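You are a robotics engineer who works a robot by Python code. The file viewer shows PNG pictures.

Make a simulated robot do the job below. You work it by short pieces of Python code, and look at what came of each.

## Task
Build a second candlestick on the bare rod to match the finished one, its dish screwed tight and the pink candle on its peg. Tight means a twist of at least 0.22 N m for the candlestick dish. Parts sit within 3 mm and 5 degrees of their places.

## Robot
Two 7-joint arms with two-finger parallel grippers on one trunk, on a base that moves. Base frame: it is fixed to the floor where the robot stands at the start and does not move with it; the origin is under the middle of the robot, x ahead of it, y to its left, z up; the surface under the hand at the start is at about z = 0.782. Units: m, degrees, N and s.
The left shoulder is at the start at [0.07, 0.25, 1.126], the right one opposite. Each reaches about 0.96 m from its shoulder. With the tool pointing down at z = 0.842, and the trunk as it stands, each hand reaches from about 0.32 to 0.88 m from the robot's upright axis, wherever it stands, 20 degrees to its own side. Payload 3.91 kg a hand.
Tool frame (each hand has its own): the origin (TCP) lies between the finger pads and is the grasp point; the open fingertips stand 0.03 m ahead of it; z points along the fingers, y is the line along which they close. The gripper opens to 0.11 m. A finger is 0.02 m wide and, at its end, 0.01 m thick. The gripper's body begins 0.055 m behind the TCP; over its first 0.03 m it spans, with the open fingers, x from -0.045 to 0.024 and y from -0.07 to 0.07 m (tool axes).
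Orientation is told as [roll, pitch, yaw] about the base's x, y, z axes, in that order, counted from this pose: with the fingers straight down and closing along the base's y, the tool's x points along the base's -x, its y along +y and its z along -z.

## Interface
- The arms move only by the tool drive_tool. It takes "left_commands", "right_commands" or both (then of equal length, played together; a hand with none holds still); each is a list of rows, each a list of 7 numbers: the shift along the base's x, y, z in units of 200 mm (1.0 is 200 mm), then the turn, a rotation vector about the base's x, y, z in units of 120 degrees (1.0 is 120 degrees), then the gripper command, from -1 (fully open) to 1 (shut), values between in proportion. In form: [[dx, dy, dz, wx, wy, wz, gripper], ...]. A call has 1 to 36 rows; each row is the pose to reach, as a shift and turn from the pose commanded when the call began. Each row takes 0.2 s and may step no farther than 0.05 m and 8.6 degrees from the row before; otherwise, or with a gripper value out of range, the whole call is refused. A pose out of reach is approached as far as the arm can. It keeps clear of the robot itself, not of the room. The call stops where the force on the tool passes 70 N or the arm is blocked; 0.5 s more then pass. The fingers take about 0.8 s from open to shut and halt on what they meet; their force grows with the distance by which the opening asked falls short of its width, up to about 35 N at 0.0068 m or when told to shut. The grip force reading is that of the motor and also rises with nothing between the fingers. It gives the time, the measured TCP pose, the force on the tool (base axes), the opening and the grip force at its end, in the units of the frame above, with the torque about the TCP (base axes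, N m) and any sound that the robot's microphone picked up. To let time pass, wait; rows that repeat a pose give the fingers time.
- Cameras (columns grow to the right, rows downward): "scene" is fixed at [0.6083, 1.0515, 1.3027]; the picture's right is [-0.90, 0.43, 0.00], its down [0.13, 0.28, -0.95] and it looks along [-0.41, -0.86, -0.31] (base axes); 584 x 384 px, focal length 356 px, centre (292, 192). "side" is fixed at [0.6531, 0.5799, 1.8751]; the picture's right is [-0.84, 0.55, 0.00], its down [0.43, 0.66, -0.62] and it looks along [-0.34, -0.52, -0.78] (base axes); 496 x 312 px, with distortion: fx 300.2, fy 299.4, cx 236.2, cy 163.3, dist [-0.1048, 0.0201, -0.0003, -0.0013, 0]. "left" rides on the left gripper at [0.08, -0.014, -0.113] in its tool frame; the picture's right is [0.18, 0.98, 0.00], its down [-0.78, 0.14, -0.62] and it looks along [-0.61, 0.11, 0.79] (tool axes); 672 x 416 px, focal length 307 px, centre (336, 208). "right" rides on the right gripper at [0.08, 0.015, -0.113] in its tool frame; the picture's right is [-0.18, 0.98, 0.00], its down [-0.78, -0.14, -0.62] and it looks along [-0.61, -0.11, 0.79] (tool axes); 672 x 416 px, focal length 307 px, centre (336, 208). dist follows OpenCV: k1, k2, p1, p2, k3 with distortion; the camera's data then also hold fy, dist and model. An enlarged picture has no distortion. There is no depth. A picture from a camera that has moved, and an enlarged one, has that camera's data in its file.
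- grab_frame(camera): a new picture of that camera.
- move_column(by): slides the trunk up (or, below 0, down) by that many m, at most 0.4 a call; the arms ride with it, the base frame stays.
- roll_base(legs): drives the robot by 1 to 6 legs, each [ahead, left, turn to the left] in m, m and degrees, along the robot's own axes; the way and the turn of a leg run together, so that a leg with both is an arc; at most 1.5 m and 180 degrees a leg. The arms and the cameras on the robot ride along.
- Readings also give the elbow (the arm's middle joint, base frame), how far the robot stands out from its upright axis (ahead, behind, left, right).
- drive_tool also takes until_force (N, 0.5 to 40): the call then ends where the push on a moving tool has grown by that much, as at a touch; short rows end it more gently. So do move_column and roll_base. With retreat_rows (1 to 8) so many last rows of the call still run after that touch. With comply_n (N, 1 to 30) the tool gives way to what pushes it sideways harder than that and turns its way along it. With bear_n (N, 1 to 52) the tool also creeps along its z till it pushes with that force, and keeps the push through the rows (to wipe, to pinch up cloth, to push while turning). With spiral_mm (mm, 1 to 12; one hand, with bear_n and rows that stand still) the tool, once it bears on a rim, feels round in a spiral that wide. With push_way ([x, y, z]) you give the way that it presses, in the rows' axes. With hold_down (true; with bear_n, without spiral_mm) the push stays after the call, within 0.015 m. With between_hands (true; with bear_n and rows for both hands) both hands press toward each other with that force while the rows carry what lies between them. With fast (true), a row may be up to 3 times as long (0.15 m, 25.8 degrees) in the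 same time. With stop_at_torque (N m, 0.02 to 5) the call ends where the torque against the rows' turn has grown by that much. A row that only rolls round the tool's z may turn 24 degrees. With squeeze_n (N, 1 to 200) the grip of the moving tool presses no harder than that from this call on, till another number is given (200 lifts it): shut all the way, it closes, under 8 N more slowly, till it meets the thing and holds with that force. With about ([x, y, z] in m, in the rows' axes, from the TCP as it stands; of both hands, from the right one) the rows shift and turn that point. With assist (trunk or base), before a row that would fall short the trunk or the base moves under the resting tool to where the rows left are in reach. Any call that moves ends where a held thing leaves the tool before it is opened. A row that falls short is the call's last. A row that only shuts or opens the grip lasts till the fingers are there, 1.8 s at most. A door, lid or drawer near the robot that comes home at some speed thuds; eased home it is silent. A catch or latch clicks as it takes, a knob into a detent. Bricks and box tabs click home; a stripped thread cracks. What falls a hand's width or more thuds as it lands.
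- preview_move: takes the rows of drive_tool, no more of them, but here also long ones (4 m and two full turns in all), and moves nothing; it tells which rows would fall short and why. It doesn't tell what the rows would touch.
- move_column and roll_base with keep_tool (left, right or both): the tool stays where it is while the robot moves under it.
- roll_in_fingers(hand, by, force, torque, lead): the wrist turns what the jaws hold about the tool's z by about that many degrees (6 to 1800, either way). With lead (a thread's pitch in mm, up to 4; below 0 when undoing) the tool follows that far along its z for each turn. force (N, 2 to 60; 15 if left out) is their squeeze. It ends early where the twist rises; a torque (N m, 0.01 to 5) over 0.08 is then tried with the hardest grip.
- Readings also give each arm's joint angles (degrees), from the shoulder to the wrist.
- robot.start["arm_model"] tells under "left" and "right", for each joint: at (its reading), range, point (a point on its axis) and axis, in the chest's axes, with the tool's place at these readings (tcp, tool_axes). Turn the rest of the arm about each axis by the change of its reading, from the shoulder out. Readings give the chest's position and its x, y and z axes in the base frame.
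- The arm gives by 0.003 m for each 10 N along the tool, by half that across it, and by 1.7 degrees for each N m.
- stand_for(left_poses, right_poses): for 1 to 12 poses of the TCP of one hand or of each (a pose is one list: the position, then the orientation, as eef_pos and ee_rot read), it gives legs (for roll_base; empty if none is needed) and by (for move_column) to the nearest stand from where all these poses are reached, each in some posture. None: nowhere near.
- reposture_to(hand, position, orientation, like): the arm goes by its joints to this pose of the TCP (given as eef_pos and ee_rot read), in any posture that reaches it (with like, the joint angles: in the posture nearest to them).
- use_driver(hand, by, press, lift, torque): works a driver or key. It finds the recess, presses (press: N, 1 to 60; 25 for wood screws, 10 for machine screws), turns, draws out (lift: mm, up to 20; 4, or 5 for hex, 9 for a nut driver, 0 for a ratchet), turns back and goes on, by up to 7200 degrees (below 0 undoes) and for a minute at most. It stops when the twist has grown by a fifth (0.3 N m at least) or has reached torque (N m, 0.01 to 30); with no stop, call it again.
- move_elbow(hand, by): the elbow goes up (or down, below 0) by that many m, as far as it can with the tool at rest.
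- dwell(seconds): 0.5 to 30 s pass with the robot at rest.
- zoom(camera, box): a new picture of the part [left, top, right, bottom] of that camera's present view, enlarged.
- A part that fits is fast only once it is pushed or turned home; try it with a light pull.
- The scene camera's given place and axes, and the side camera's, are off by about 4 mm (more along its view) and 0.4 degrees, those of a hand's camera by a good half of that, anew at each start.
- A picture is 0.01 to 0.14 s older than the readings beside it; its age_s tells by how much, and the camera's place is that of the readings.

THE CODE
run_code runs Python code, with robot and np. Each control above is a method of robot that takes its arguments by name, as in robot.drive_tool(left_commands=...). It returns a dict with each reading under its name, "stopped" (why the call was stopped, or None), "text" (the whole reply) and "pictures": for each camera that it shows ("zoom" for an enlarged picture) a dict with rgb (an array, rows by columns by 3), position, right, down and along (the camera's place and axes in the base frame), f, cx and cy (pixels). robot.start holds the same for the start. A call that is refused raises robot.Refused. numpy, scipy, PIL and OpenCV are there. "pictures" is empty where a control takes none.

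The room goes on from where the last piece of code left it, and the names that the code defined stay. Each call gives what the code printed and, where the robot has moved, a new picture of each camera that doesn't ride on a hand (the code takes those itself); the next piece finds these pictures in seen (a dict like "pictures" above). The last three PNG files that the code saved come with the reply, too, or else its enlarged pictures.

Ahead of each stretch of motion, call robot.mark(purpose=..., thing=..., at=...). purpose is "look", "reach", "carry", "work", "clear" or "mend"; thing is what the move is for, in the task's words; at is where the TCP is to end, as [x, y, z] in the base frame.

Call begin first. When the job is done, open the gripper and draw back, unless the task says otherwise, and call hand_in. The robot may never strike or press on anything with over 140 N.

Request:
begin()

```text
The code runs in /workdir/runs/start0.
time: 0.0
left_eef_pos: [0.4205, 0.0594, 1.0975]
left_ee_rot: [0.1, 0.0, -0.1]
left_force: [0.7, 0.0, 0.2]
left_wrist_torque: [-0.04, -0.04, 0.02]
left_grip_width: 0.1102
left_grasp_force: 0.0
left_joint angles: [88.9, 23.5, -61.3, 119.0, 103.5, -115.0, 98.2]
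left_elbow: [0.4435, 0.3943, 1.1274]
right_eef_pos: [0.44, -0.3555, 1.1277]
right_ee_rot: [0.1, 0.2, 0.0]
right_force: [0.0, -0.7, 0.0]
right_wrist_torque: [0.02, 0.02, 0.01]
right_grip_width: 0.1101
right_grasp_force: 0.0
right_joint angles: [98.0, 68.5, -66.4, 118.8, -71.2, 115.2, -124.9]
right_elbow: [0.2282, -0.6148, 1.1557]
trunk travel left (down, up): [-0.561, 0.379]
robot x, y, heading: [-0.001, 0.0012, -0.1]
stands out: [0.516, 0.29, 0.47, 0.696]
chest position: [0.0035, -0.0003, 1.1256]
chest axes: [[1.0, 0.0, -0.0034], [0.0, 1.0, 0.0011], [0.0034, -0.0011, 1.0]]
at 0 s; pictures: scene, side
```

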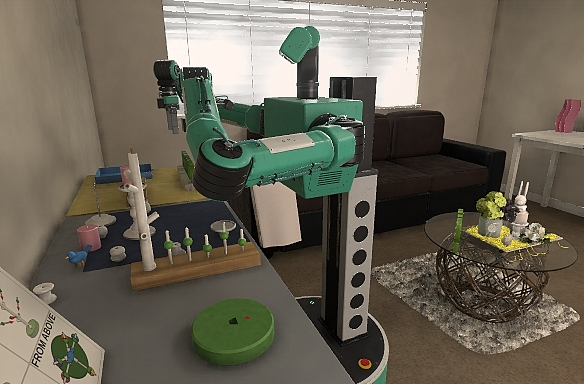

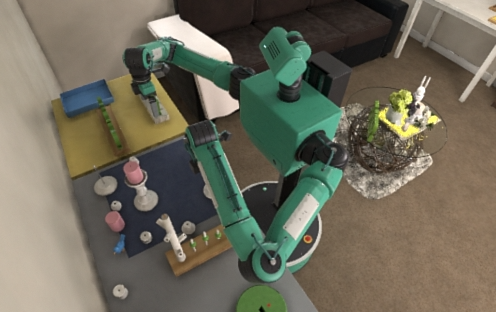

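```python
from PIL import Image
def save(p,name): Image.fromarray(np.asarray(p['rgb']).astype(np.uint8)).save(name)
print(robot.start.keys())
print(robot.start['arm_model'])
r=robot.zoom(camera='side',box=[80,140,240,260]); print(r['text']); z1=r['pictures']['zoom']; save(z1,'a.png'); print({k:v for k,v in z1.items() if k!='rgb'}, z1['rgb'].shape)
r=robot.zoom(camera='scene',box=[50,140,260,300]); z2=r['pictures']['zoom']; save(z2,'b.png')
r=robot.grab_frame(camera='left'); l0=r['pictures']['left']; save(l0,'c.png')
```

```text
dict_keys(['stopped', 'text', 'time', 'left_eef_pos', 'left_ee_rot', 'left_force', 'left_wrist_torque', 'left_grip_width', 'left_grasp_force', 'left_joint angles', 'left_elbow', 'right_eef_pos', 'right_ee_rot', 'right_force', 'right_wrist_torque', 'right_grip_width', 'right_grasp_force', 'right_joint angles', 'right_elbow', 'trunk travel left (down, up)', 'robot x, y, heading', 'stands out', 'chest position', 'chest axes', 'pictures', 'arm_model'])
{'left': {'at': [88.87, 23.49, -61.3, 118.96, 103.46, -115.03, 98.17], 'range': [[-66.0, 170.0], [-23.0, 147.0], [-147.0, 147.0], [2.0, 144.0], [-164.0, 164.0], [-115.0, 115.0], [-172.0, 172.0]], 'point': [[0.0661, 0.1757, 0.0004], [0.0661, 0.2513, 0.0003], [0.1762, 0.2991, -0.0016], [0.4401, 0.3946, 0.0036], [0.444, 0.2877, 0.0581], [0.411, 0.0622, 0.1646], [0.4114, 0.0621, 0.1096]], 'axis': [[0.0, -1.0, 0.0011], [0.0163, 0.0011, 0.9999], [-0.917, -0.3986, 0.0154], [0.1771, -0.4414, -0.8796], [0.1312, 0.8964, -0.4234], [-0.9898, 0.142, -0.006], [-0.0059, 0.0012, 1.0]], 'slides': [False, False, False, False, False, False, False], 'tcp': [0.4122, 0.0619, -0.0254], 'tool_axes': [[-1.0, -0.0001, -0.0059], [-0.0001, 1.0, -0.0012], [0.0059, -0.0012, -1.0]]}, 'right': {'at': [97.97, 68.54, -66.36, 118.82, -71.24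, 115.21, -124.9], 'range': [[-66.0, 170.0], [-23.0, 147.0], [-147.0, 147.0], [2.0, 144.0], [-164.0, 164.0], [-115.0, 115.0], [-172.0, 172.0]], 'point': [[0.0661, -0.1731, 0.0008], [0.0661, -0.2487, 0.0008], [0.1096, -0.3604, 0.0072], [0.2267, -0.6143, 0.0324], [0.3016, -0.5394, 0.089], [0.4312, -0.3525, 0.1966], [0.4315, -0.3526, 0.1416]], 'axis': [[0.0, -1.0, 0.0011], [0.142, -0.0011, -0.9899], [0.3621, -0.9306, 0.053], [-0.4995, -0.1457, 0.854], [0.515, 0.7428, 0.4279], [-0.8203, 0.5719, -0.0056], [0.0058, -0.0013, -1.0]], 'slides': [False, False, False, False, False, False, False], 'tcp': [0.4323, -0.3528, 0.0066], 'tool_axes': [[-1.0, -0.0002, -0.0058], [-0.0002, 1.0, -0.0013], [0.0058, -0.0013, -1.0]]}}
2.50 times; it has an f, cx and cy of its own
{'position': array([0.6531, 0.5799, 1.8751]), 'right': array([-0.8371,  0.547 ,  0.    ]), 'down': array([ 0.4287,  0.6561, -0.6211]), 'along': array([-0.3398, -0.5199, -0.7837]), 'f': 749.8, 'cx': 445.6, 'cy': 59.8, 'age_s': 0.047} (312, 496, 3)
at 0 s; pictures: a.png, b.png, c.png
```

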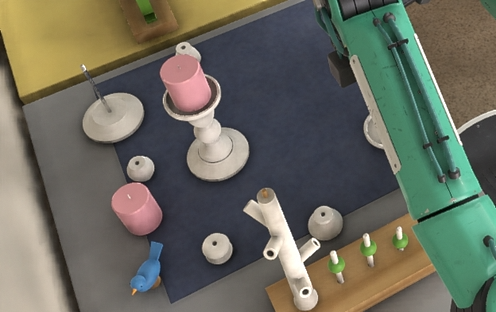

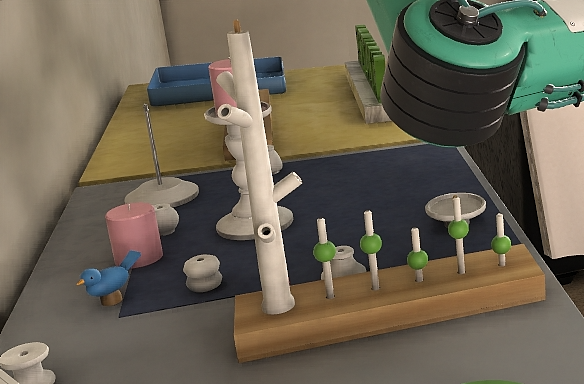

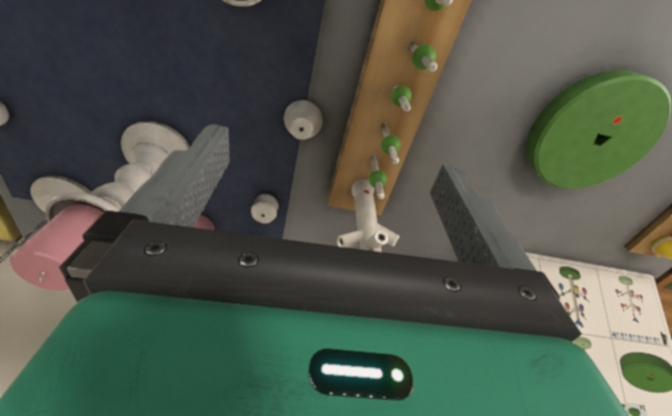

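```python
r=robot.grab_frame(camera='right'); r0=r['pictures']['right']; save(r0,'a.png')
def Z(cam,box,name=None):
    r=robot.zoom(camera=cam,box=box); p=r['pictures']['zoom']
    if name: save(p,name)
    return p
z3=Z('scene',[100,155,196,235],'b.png')
z4=Z('side',[105,150,185,220],'c.png')
print({k:v for k,v in r0.items() if k!='rgb'})
print({k:v for k,v in l0.items() if k!='rgb'})
```

```text
{'position': array([ 0.3592, -0.3418,  1.241 ]), 'right': array([ 1.772e-01,  9.841e-01, -1.000e-04]), 'down': array([ 0.7759, -0.1397,  0.6153]), 'along': array([ 0.6056, -0.109 , -0.7883]), 'f': 307.1, 'cx': 336.0, 'cy': 208.0, 'age_s': 0.045}
{'position': array([0.3391, 0.0463, 1.2092]), 'right': array([-1.776e-01,  9.841e-01,  5.000e-04]), 'down': array([0.7761, 0.1397, 0.615 ]), 'along': array([ 0.6051,  0.1096, -0.7886]), 'f': 307.1, 'cx': 336.0, 'cy': 208.0, 'age_s': 0.043}
at 0 s; pictures: a.png, b.png, c.png
```

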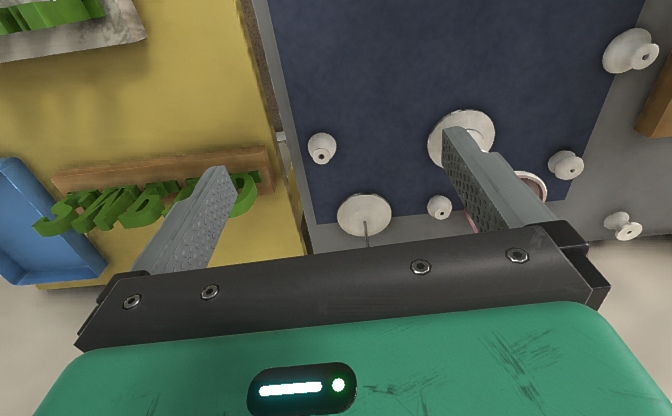

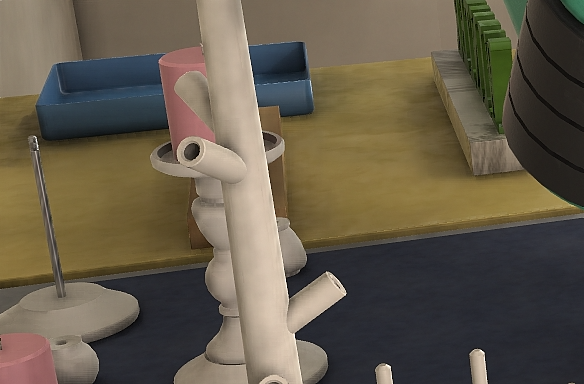

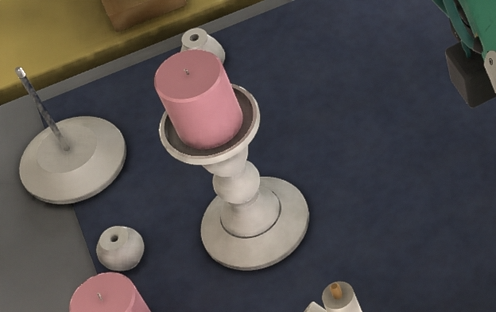

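```python
a=Z('left',[0,100,210,230],'a.png')
b=Z('right',[530,20,672,250],'b.png')
c=Z('right',[290,110,490,250],'c.png')
print(a['rgb'].shape,b['rgb'].shape)
```

```text
(416, 672, 3) (416, 672, 3)
at 0 s; pictures: a.png, b.png, c.png
```

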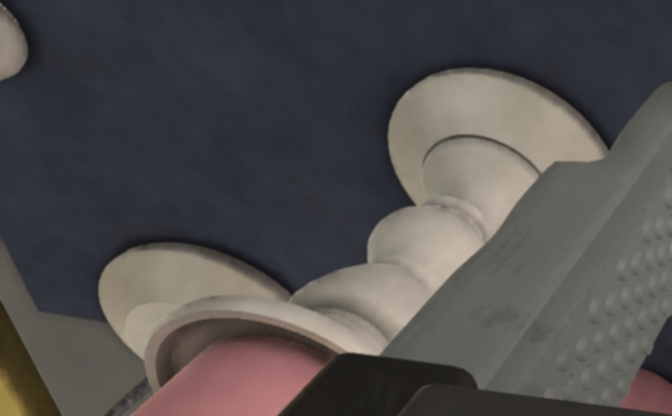

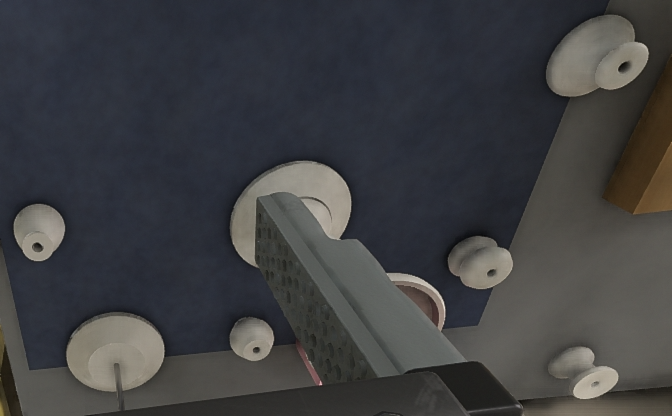

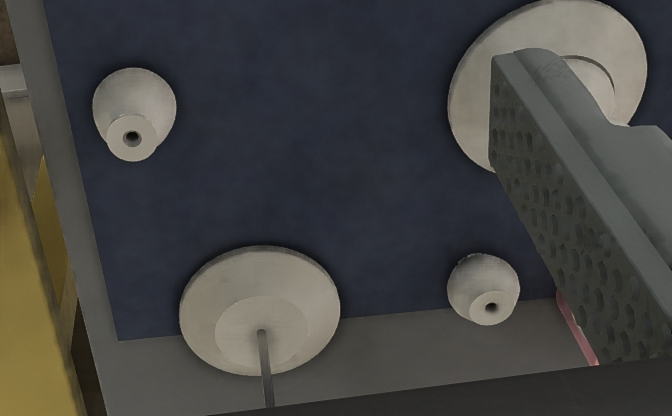

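```python
d=Z('scene',[115,180,175,245],'a.png')
e=Z('scene',[70,205,150,275],'b.png')
f=Z('side',[120,165,170,215],'c.png')
```

```text
at 0 s; pictures: a.png, b.png, c.png
```

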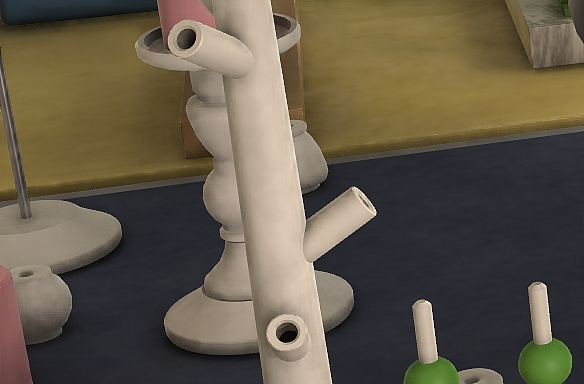

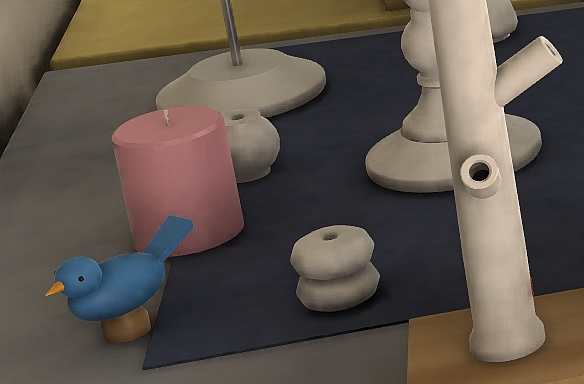

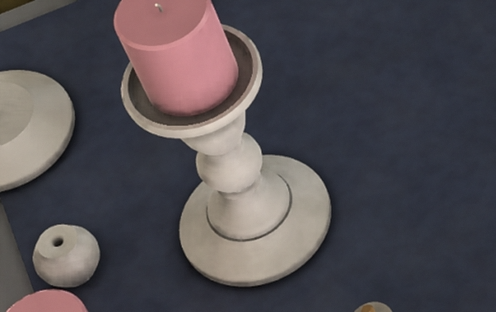

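```python
def montage(ps,name,cols=2):
    ims=[Image.fromarray(np.asarray(p['rgb'] if isinstance(p,dict) else p).astype(np.uint8)) for p in ps]
    w=max(i.width for i in ims);h=max(i.height for i in ims)
    rows=(len(ims)+cols-1)//cols
    M=Image.new('RGB',(w*cols,h*rows))
    for k,i in enumerate(ims): M.paste(i,((k%cols)*w,(k//cols)*h))
    M.save(name)
s1=Z('scene',[110,178,170,218]); s2=Z('scene',[110,205,170,245]); s3=Z('scene',[195,210,255,250]); s4=Z('scene',[20,275,80,315])
montage([s1,s2,s3,s4],'a.png')
s5=Z('scene',[70,170,130,230]); s6=Z('scene',[140,230,200,270]);
q1=Z('right',[590,20,672,80]); q2=Z('right',[290,125,360,170])
montage([s5,s6,q1,q2],'b.png')
q3=Z('left',[60,120,200,220]);q4=Z('left',[240,90,340,160]);q5=Z('left',[200,0,300,60]); q6=Z('side',[180,170,240,210])
montage([q3,q4,q5,q6],'c.png')
for p in (s1,s2,s3,s4,s5,s6,q1,q2,q3,q4,q5,q6): print(p['f'],p['cx'],p['cy'])
```

```text
3415.3 1751.2 134.4
3415.3 1751.2 -124.8
3415.3 935.2 -172.8
3415.3 2615.2 -796.8
2276.9 1520.8 140.8
3415.3 1463.2 -364.8
2129.1 -1657.6 1303.5
2838.8 437.7 767.3
1277.5 1193.0 366.1
1824.9 609.4 701.3
2063.6 913.9 1397.8
2312.4 450.5 -51.7
at 0 s; pictures: a.png, b.png, c.png
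```

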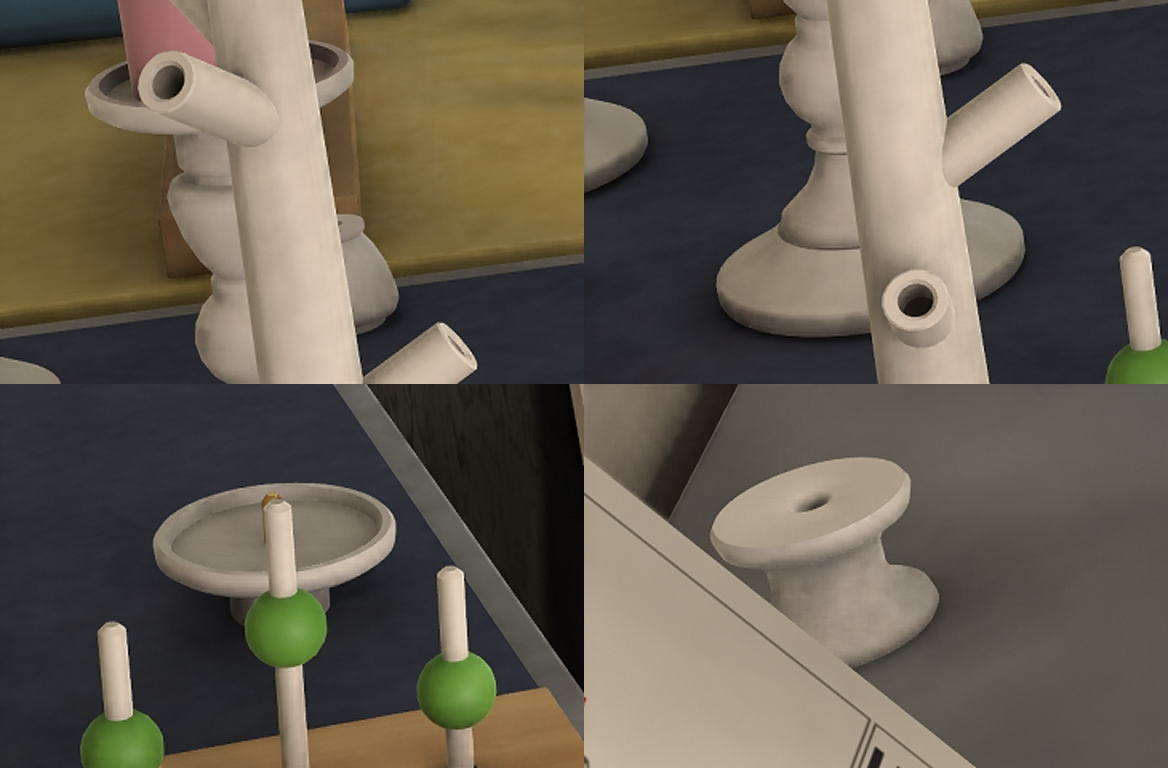

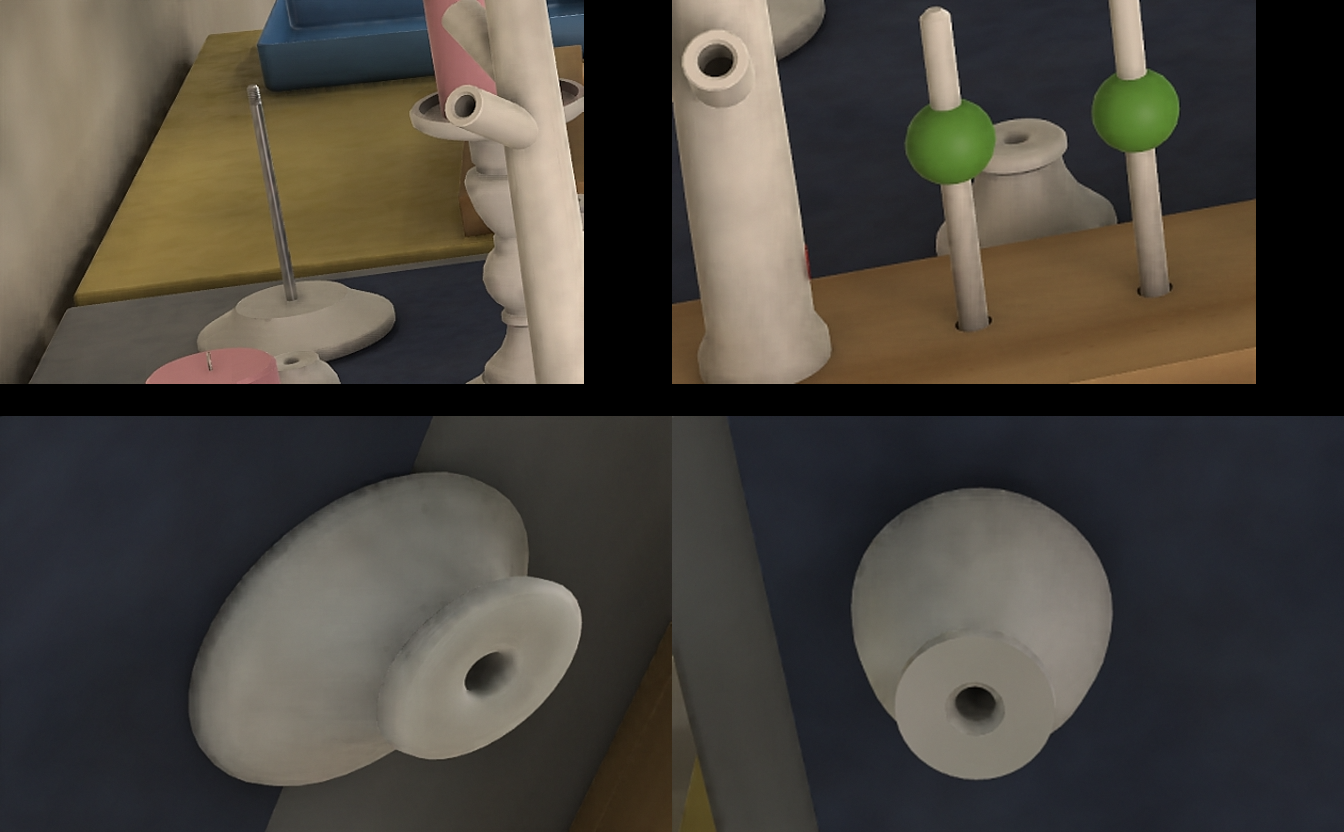

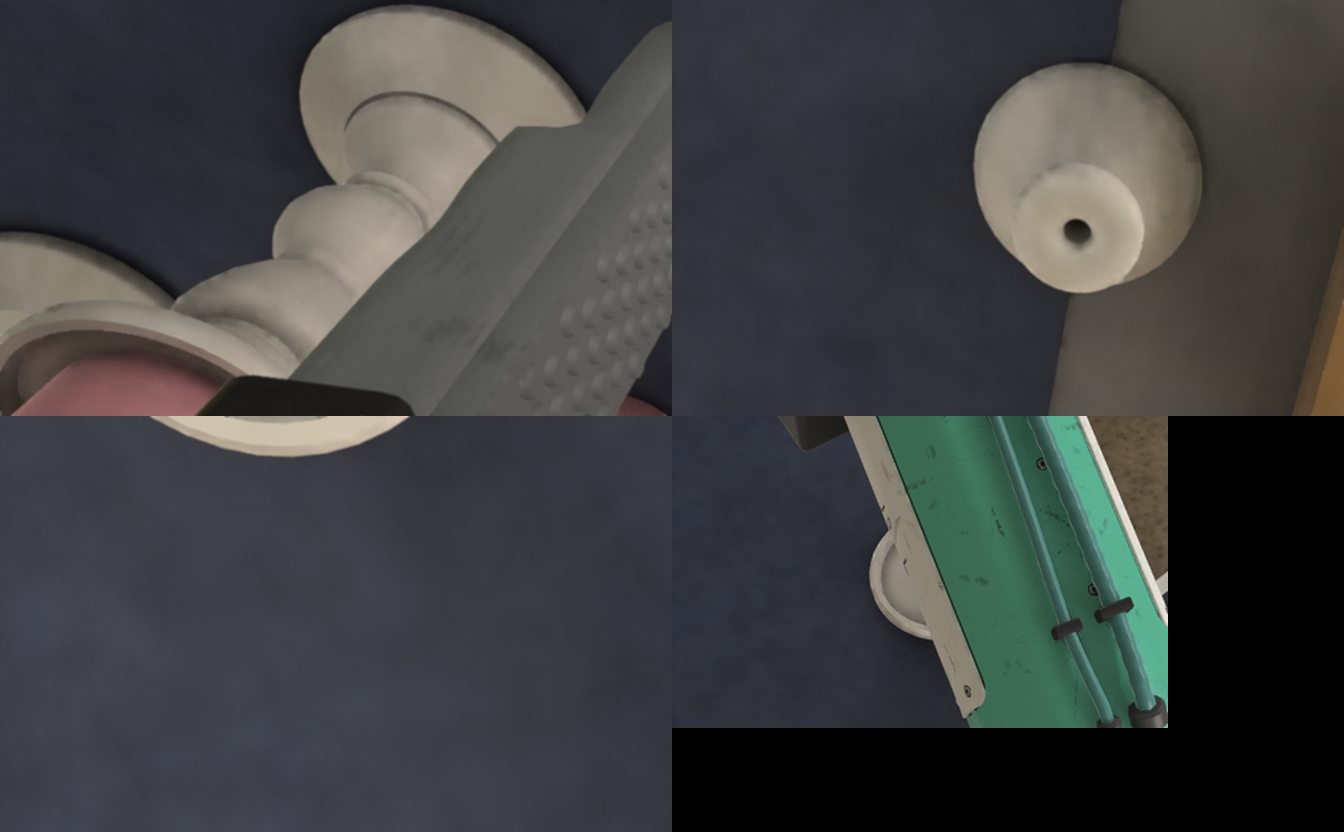

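```python
def ray(p,u,v):
    d=np.array(p['along'])+np.array(p['right'])*(u-p['cx'])/p['f']+np.array(p['down'])*(v-p['cy'])/p.get('fy',p['f'])
    return np.array(p['position']),d/np.linalg.norm(d)
def tri(*obs):
    A=np.zeros((3,3));b=np.zeros(3);rs=[ray(*o) for o in obs]
    for o,d in rs:
        M=np.eye(3)-np.outer(d,d);A+=M;b+=M@o
    x=np.linalg.solve(A,b)
    return x.round(4),[round(float(np.linalg.norm(np.cross(x-o,d)))*1000,1) for o,d in rs]
def onz(p,u,v,z):
    o,d=ray(p,u,v);return (o+d*(z-o[2])/d[2]).round(4)
def proj(p,X):
    d=np.array(X)-np.array(p['position']);z=d@p['along']
    return np.array([p['cx']+p['f']*(d@p['right'])/z,p['cy']+p['f']*(d@p['down'])/z]).T
print('bell top',tri((q1,489,673-416),(q4,1077-672,232),(s6,1016-672,138),(z1,324,214)))
print('bell top',tri((q1,489,673-416),(q4,1077-672,232)))
print('vase top',tri((q2,975-672,707-416),(z4,195,37),(s1,340,224)))
print('ball top',tri((c,491,307),(z4,114,238),(e,236,117)))
print('rod top',tri((s5,253,88),(z4,20,69)))
print('rod base',tri((s5,292,298),(z4,65,147),(c,262,333)))
print('candle top',tri((e,167,125),(z4,100,301)))
print('fin candle top',tri((z4,187,75),(l0,42,275)))
print('double top',tri((e,330,236),(b,491,272),(z1,215,244)))
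print('tree top',tri((z2,238,20),(z1,266,193)))
print('dish peg',onz(s3,272,496-384,0.83),onz(s3,272,496-384,0.84))
```

```text
bell top (array([0.5136, 0.0295, 0.8201]), [3.4, 1.8, 7.7, 5.5])
bell top (array([0.5169, 0.031 , 0.8137]), [0.1, 0.1])
vase top (array([ 0.5709, -0.4003,  0.8301]), [3.8, 9.1, 11.1])
ball top (array([ 0.7234, -0.2172,  0.8229]), [2.2, 7.7, 8.3])
rod top (array([ 0.7274, -0.3457,  0.9391]), [7.0, 7.0])
rod base (array([ 0.7294, -0.353 ,  0.8107]), [9.1, 8.2, 2.1])
candle top (array([ 0.7506, -0.1325,  0.8578]), [8.2, 8.2])
fin candle top (array([ 0.6131, -0.1856,  1.0187]), [0.9, 0.9])
double top (array([ 0.6725, -0.0171,  0.8217]), [8.0, 2.2, 7.4])
tree top (array([0.5953, 0.1407, 1.1407]), [5.9, 5.9])
dish peg [ 0.3355 -0.0652  0.83  ] [ 0.3413 -0.0416  0.84  ]
at 0 s; pictures: none, as the robot has not moved
```

```python
g1=Z('scene',[130,50,230,145]); g2=Z('side',[110,35,200,130]); g3=Z('side',[160,110,250,200]); g4=Z('side',[40,130,200,312])
montage([g1,g2,g3,g4],'a.png')
g5=Z('scene',[100,140,190,290]); g6=Z('left',[300,150,440,270])
montage([g5,g6],'b.png')
r=robot.preview_move(right_commands=[[0.5,0,-0.2,0,0,-0.5,-1]])
print(r)
```

```text
{'stopped': None, 'text': 'every row is in reach', 'every row is in reach': '', 'pictures': {}}
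at 0 s; pictures: scene, side, a.png, b.png
```

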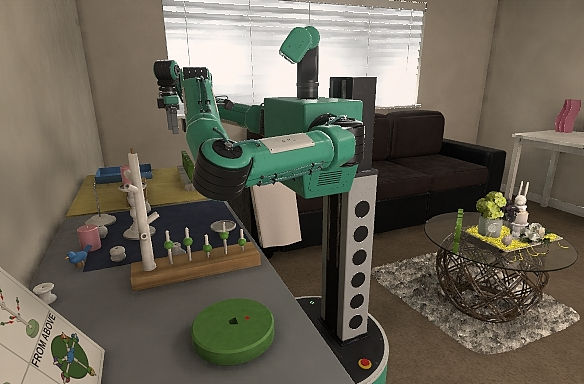

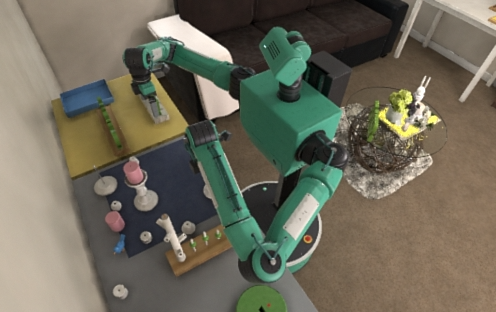

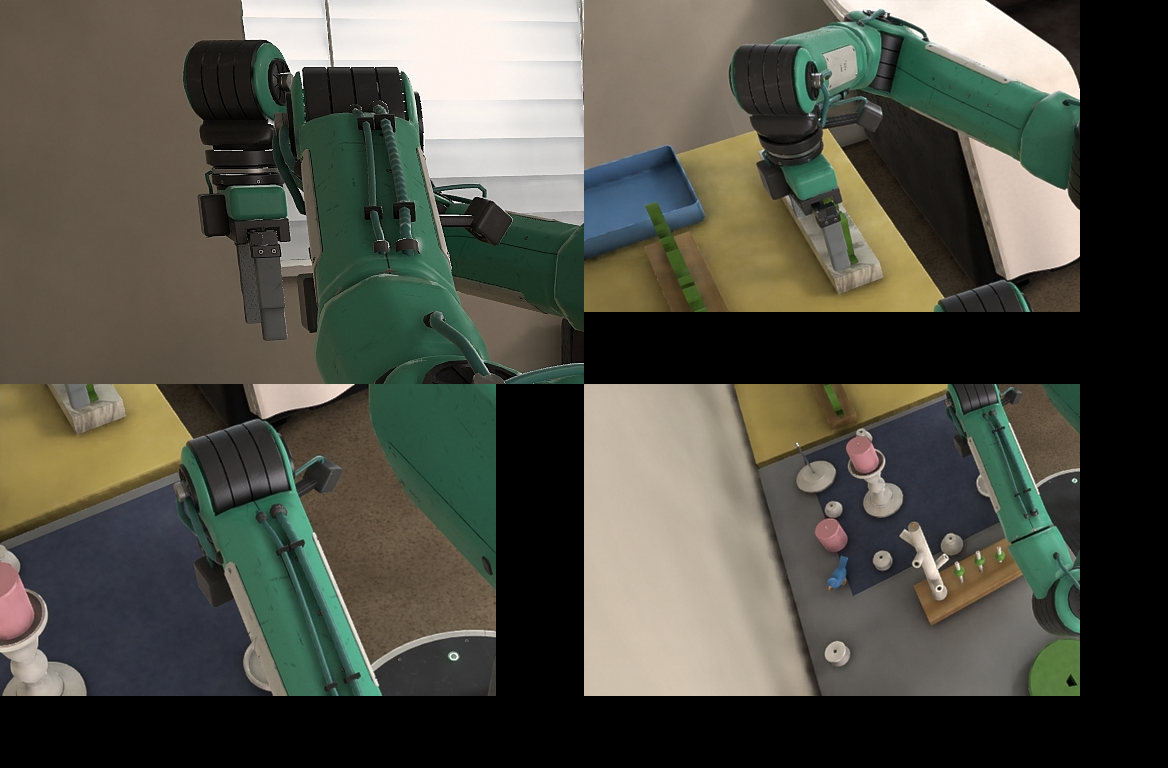

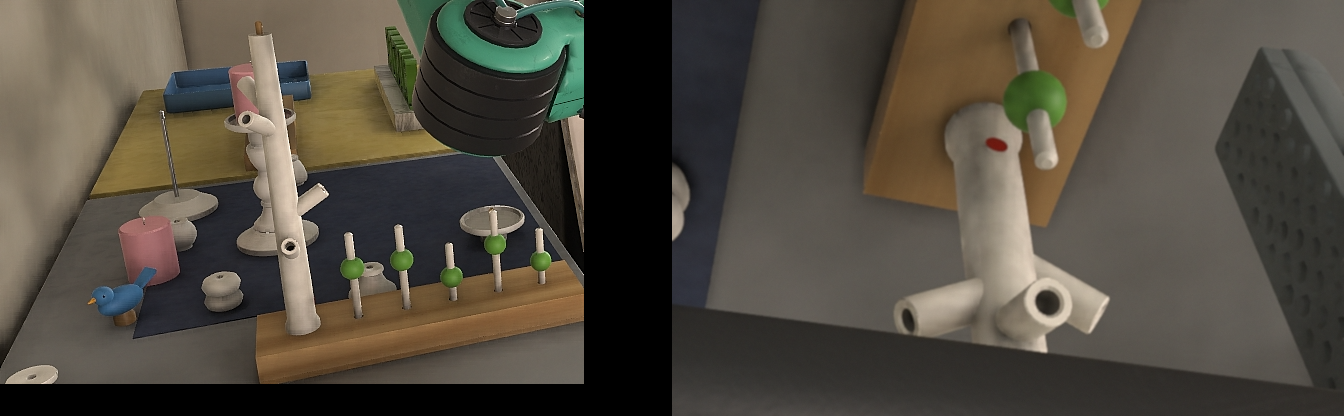

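```python
import cv2
from scipy.spatial.transform import Rotation as Rot
from PIL import ImageDraw
full={'scene':robot.grab_frame(camera='scene')['pictures']['scene'],'side':robot.grab_frame(camera='side')['pictures']['side'],'left':l0,'right':r0}
def projd(p,X):
    d=np.array(X)-np.array(p['position']);z=d@p['along'];x=(d@p['right'])/z;y=(d@p['down'])/z
    if 'dist' in p:
        k1,k2,p1,p2,k3=p['dist'];r2=x*x+y*y;s=1+k1*r2+k2*r2*r2
        x,y=x*s+2*p1*x*y+p2*(r2+2*x*x),y*s+p1*(r2+2*y*y)+2*p2*x*y
    return np.array([p['cx']+p['f']*x,p['cy']+p.get('fy',p['f'])*y])
def Zat(cam,X,k=6,fp=None):
    fp=fp or (full[cam] if cam in('scene','side') else robot.grab_frame(camera=cam)['pictures'][cam])
    H,W=fp['rgb'].shape[:2];u,v=projd(fp,X);w=W/k/2;h=H/k/2
    u=min(max(u,w),W-w);v=min(max(v,h),H-h)
    p=Z(cam,[int(round(u-w)),int(round(v-h)),int(round(u+w)),int(round(v+h))]);p['cam']=cam
    return p
def crop(p,X,half=50,s=2):
    u,v=proj(p,X) if len(X)==3 else X
    M=np.array([[s,0,s*(half-u)],[0,s,s*(half-v)]],float)
    q=dict(p);q['rgb']=cv2.warpAffine(np.asarray(p['rgb']).astype(np.uint8),M,(int(2*half*s),int(2*half*s)),flags=cv2.INTER_CUBIC)
    q['f']=p['f']*s;q['cx']=s*(p['cx']+half-u);q['cy']=s*(p['cy']+half-v);return q
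def grid(p,step=50):
    im=np.asarray(p['rgb']).astype(np.uint8).copy();H,W=im.shape[:2]
    for x in range(0,W,step):
        for y in range(0,H,step): cv2.drawMarker(im,(x,y),(255,0,0),cv2.MARKER_CROSS,5,1)
    return im
LM={'bell':[0.5169,0.031,0.8137],'double':[0.6725,-0.0171,0.815],'ball':[0.7234,-0.2172,0.818],'vase':[0.571,-0.40,0.825],'spool':onz(r0,631,231,0.815),'dot':onz(l0,617,120,0.81)}
C={}
for cam in ['scene','side','left','right']:
    for n,X in LM.items():
        C[cam,n]=crop(Zat(cam,X,6,full[cam]),X)
montage([grid(C[cam,n]) for cam in ['scene','side','left','right'] for n in LM],'a.png',6)
print(LM)
```

```text
{'bell': [0.5169, 0.031, 0.8137], 'double': [0.6725, -0.0171, 0.815], 'ball': [0.7234, -0.2172, 0.818], 'vase': [0.571, -0.4, 0.825], 'spool': array([0.8378, 0.1321, 0.815 ]), 'dot': array([0.4303, 0.4478, 0.81  ])}
at 0 s; pictures: a.png
```

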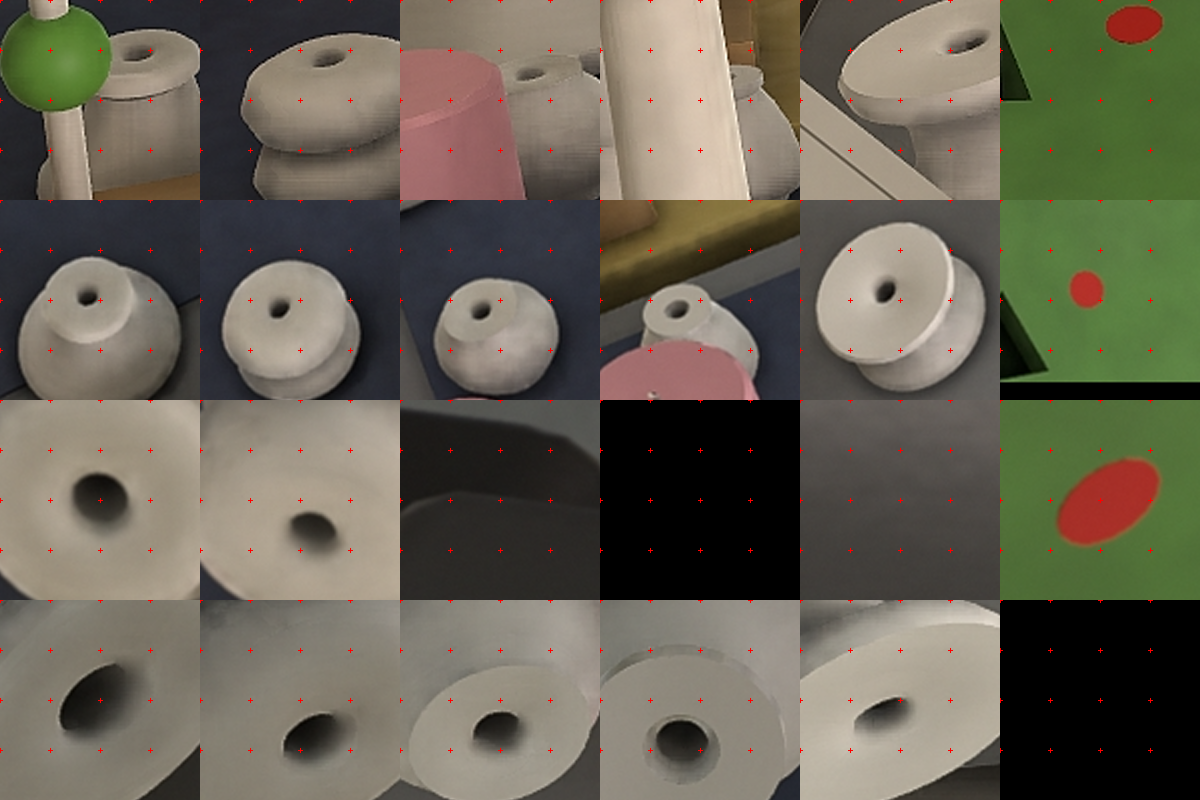

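```python
R0=np.diag([-1.,1,-1])
def Rtool(rot): return Rot.from_euler('xyz',rot,degrees=True).as_matrix()@R0
st=robot.start
pR=np.array(st['right_eef_pos']);RR=Rtool(st['right_ee_rot'])
LM2={'rodtop':[0.7274,-0.3457,0.935],'rodbase':[0.7294,-0.353,0.806],'wick':[0.7506,-0.1325,0.854],'fwick':[0.6131,-0.1856,1.0187],'tipA':pR+RR@[0,0.06,0.03],'tipB':pR+RR@[0,-0.06,0.03]}
for cam in ['scene','side']:
    for n,X in LM2.items():
        C[cam,n]=crop(Zat(cam,X,6,full[cam]),X)
C['right','rodbase']=crop(Zat('right',LM2['rodbase'],6,r0),LM2['rodbase'])
C['left','fwick']=crop(Zat('left',LM2['fwick'],6,l0),LM2['fwick'])
montage([grid(C[cam,n]) for cam in ['scene','side'] for n in LM2]+[grid(C['right','rodbase']),grid(C['left','fwick'])],'a.png',6)
```

```text
at 0 s; pictures: a.png
```

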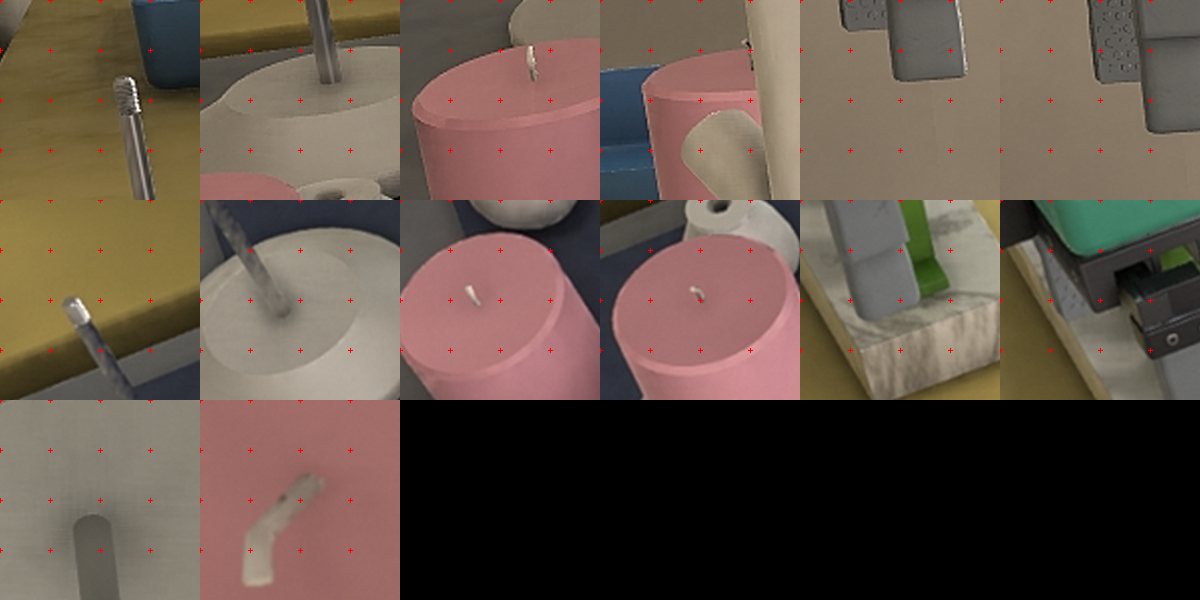

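```python
from scipy.optimize import least_squares
OBS=[]
def add(cam,n,u,v,sig=2.5,p=None): OBS.append((cam,n,p or C[cam,n],u,v,sig))
for n,uv in dict(bell=(139,53),double=(128,58),ball=(131,75),spool=(167,42),dot=(135,24),rodtop=(124,77),rodbase=(130,80),wick=(135,80),tipA=(129,79),tipB=(129,81)).items(): add('scene',n,*uv, 2.5 if n!='tipB' else 4)
for n,uv in dict(bell=(88,97),double=(80,108),ball=(81,110),vase=(77,109),spool=(85,91),dot=(86,89),rodtop=(71,103),rodbase=(82,111),wick=(79,104),fwick=(101,100),tipA=(88,112)).items(): add('side',n,*uv,2.5 if n!='tipA' else 5)
for n,uv in dict(bell=(100,102),double=(112,136),dot=(109,101),fwick=(110,85)).items(): add('left',n,*uv,4)
for n,uv in dict(bell=(103,100),double=(118,138),ball=(100,133),vase=(82,149),spool=(86,117),rodbase=(92,130)).items(): add('right',n,*uv,4)
KNOWN={'tipA':(LM2['tipA'],[0.001,0.002,0.001]),'tipB':(LM2['tipB'],[0.001,0.002,0.001])}
CAL={c:np.zeros(6) for c in ['scene','side','left','right']}
def corr(p,cam=None,cal=None):
    cam=cam or p['cam'];k=CAL[cam] if cal is None else cal
    A=np.array([p['right'],p['down'],p['along']]).T
    q=dict(p);q['position']=np.array(p['position'])+A@k[:3];B=A@Rot.from_rotvec(k[3:]).as_matrix()
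    q['right'],q['down'],q['along']=B.T;return q
PT={**{k:np.array(v) for k,v in LM.items()},**{k:np.array(v) for k,v in LM2.items()}}
def BA(verbose=True):
    cams=list(CAL);names=list(PT)
    x0=np.concatenate([CAL[c] for c in cams]+[PT[n] for n in names])
    def res(x):
        cal={c:x[6*i:6*i+6] for i,c in enumerate(cams)};P={n:x[24+3*i:27+3*i] for i,n in enumerate(names)};out=[]
        for cam,n,p,u,v,s in OBS: out+=list((proj(corr(p,cam,cal[cam]),P[n])-[u,v])/s)
        for c in cams:
            k=1 if c in('scene','side') else 0.55
            out+=list(cal[c][:3]/(k*np.array([.003,.003,.005])))+list(cal[c][3:]/(k*np.radians(.35)))
        for n,(X,s) in KNOWN.items(): out+=list((P[n]-X)/s)
        return np.array(out)
    s=least_squares(res,x0,x_scale=1e-3);x=s.x;sd=np.sqrt(np.diag(np.linalg.inv(s.jac.T@s.jac)))
    for i,c in enumerate(cams): CAL[c]=x[6*i:6*i+6]; print(c,(CAL[c][:3]*1000).round(1),np.degrees(CAL[c][3:]).round(2))
    for i,n in enumerate(names): PT[n]=x[24+3*i:27+3*i]; print(n,PT[n].round(4),(sd[24+3*i:27+3*i]*1000).round(1))
    print('cost',s.cost,[(o[0],o[1],s.fun[2*i:2*i+2].round(1).tolist()) for i,o in enumerate(OBS) if np.abs(s.fun[2*i:2*i+2]).max()>1.5])
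BA()
```

```text
scene [-0.2  1.8 -2. ] [-0.29 -0.36  0.22]
side [ 1.2 -0.7 -0.6] [0.12 0.11 0.02]
left [-1.3  0.2 -1.6] [ 0.01 -0.08 -0.06]
right [ 0.8 -0.3  1.1] [0.16 0.03 0.15]
bell [0.5155 0.0289 0.8178] [1.3 1.4 1.5]
double [ 0.6748 -0.0167  0.8203] [1.4 1.4 1.6]
ball [ 0.726 -0.217  0.82 ] [1.4 1.6 1.7]
vase [ 0.5753 -0.4019  0.8261] [1.4 1.9 2.4]
spool [0.8363 0.1272 0.8185] [1.8 1.7 1.9]
dot [0.4289 0.4432 0.8143] [1.6 2.  1.8]
rodtop [ 0.7317 -0.3517  0.9355] [1.4 2.8 1.9]
rodbase [ 0.7324 -0.3537  0.8064] [1.5 1.9 1.9]
wick [ 0.7532 -0.138   0.8518] [1.5 2.3 2. ]
fwick [ 0.6088 -0.1845  1.0216] [1.3 1.7 1.5]
tipA [ 0.44   -0.2953  1.0979] [0.8 1.7 0.8]
tipB [ 0.4398 -0.4154  1.0976] [0.9 2.  0.9]
cost 4.3921843029332575 []
at 0 s; pictures: none, as the robot has not moved
```

```python
def ring(p,im,cen,r,col=(0,255,0),axis=(0,0,1),n=48):
    a=np.array(axis,float);a/=np.linalg.norm(a);e1=np.cross(a,[0.3,0.9,0.1]);e1/=np.linalg.norm(e1);e2=np.cross(a,e1)
    t=np.linspace(0,2*np.pi,n,endpoint=False)
    P=np.array(cen)+r*(np.outer(np.cos(t),e1)+np.outer(np.sin(t),e2))
    for u,v in proj(p,P): cv2.circle(im,(int(round(u*16)),int(round(v*16))),16,col,-1,cv2.LINE_AA,4)
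def over(p,cam,items):
    q=corr(p,cam);im=np.asarray(p['rgb']).astype(np.uint8).copy()
    for xy,prof in items:
        for z,r in prof: ring(q,im,[xy[0],xy[1],z],r)
    return im
def prof_pts(p,cam,xy,pts):
    q=corr(p,cam);out=[]
    for u,v in pts:
        o,d=ray(q,u,v);t=((np.array(xy[:2])-o[:2])@d[:2])/(d[:2]@d[:2]);X=o+t*d
        out.append((round(float(X[2]),4),round(float(np.linalg.norm(X[:2]-xy[:2])),4)))
    return out
F=PT['fwick']
print('fin s1',prof_pts(s1,'scene',F,[(86,100),(354,68),(122,2),(175,140),(177,163),(182,174),(168,200),(180,235),(213,275),(212,288),(195,330)]))
print('fin s2',prof_pts(s2,'scene',F,[(779-584,78),(811-584,125),(807-584,140),(815-584,155),(806-584,187),(783-584,215),(778-584,232),(717-584,290),(1024-584,240)]))
print('rod',prof_pts(C['scene','rodtop'],'scene',PT['rodtop'],[(114,82),(134,79),(119,115),(140,113),(133,198),(155,196)]))
print('candle',prof_pts(e,'scene',PT['wick'],[(112,138),(224,118),(243,225)]))
print('ball',prof_pts(e,'scene',PT['ball'],[(260,115),(280,145),(271,172)]))
print('vase',prof_pts(s1,'scene',PT['vase'],[(363,221),(364,234),(385,260),(398,295),(385,320)]))
i1=over(q4,'left',[(PT['bell'],[(0.8178,0.012),(0.815,0.014),(0.787,0.025)])])
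i2=over(q1,'right',[(PT['bell'],[(0.8178,0.012),(0.815,0.014),(0.787,0.025)])])
i3=over(q2,'right',[(PT['vase'],[(0.8261,0.012),(0.795,0.021)])])
i4=over(c,'right',[(PT['ball'],[(0.82,0.012),(0.802,0.02)]),(PT['rodbase'],[(0.8064,0.026),(0.79,0.048)]),(F,[(0.79,0.048)])])
montage([i1,i2,i3,i4],'a.png')
```

```text
fin s1 [(0.9527, 0.0414), (0.9525, 0.0434), (0.985, 0.0257), (0.9344, 0.0162), (0.9262, 0.0167), (0.922, 0.0157), (0.9134, 0.0213), (0.9003, 0.0194), (0.884, 0.011), (0.8794, 0.012), (0.865, 0.0194)]
fin s2 [(0.8623, 0.0198), (0.8431, 0.012), (0.8378, 0.0141), (0.8317, 0.0123), (0.8204, 0.0167), (0.8114, 0.0255), (0.8054, 0.0279), (0.788, 0.0501), (0.787, 0.052)]
rod [(0.9343, 0.0026), (0.9344, 0.0027), (0.9239, 0.0029), (0.9237, 0.0026), (0.8977, 0.0034), (0.8973, 0.0025)]
candle [(0.8507, 0.0277), (0.8495, 0.028), (0.7816, 0.0272)]
ball [(0.8185, 0.0127), (0.7965, 0.0205), (0.7799, 0.0129)]
vase [(0.8249, 0.0129), (0.8192, 0.0126), (0.8067, 0.0192), (0.7906, 0.0224), (0.7803, 0.016)]
at 0 s; pictures: a.png
```

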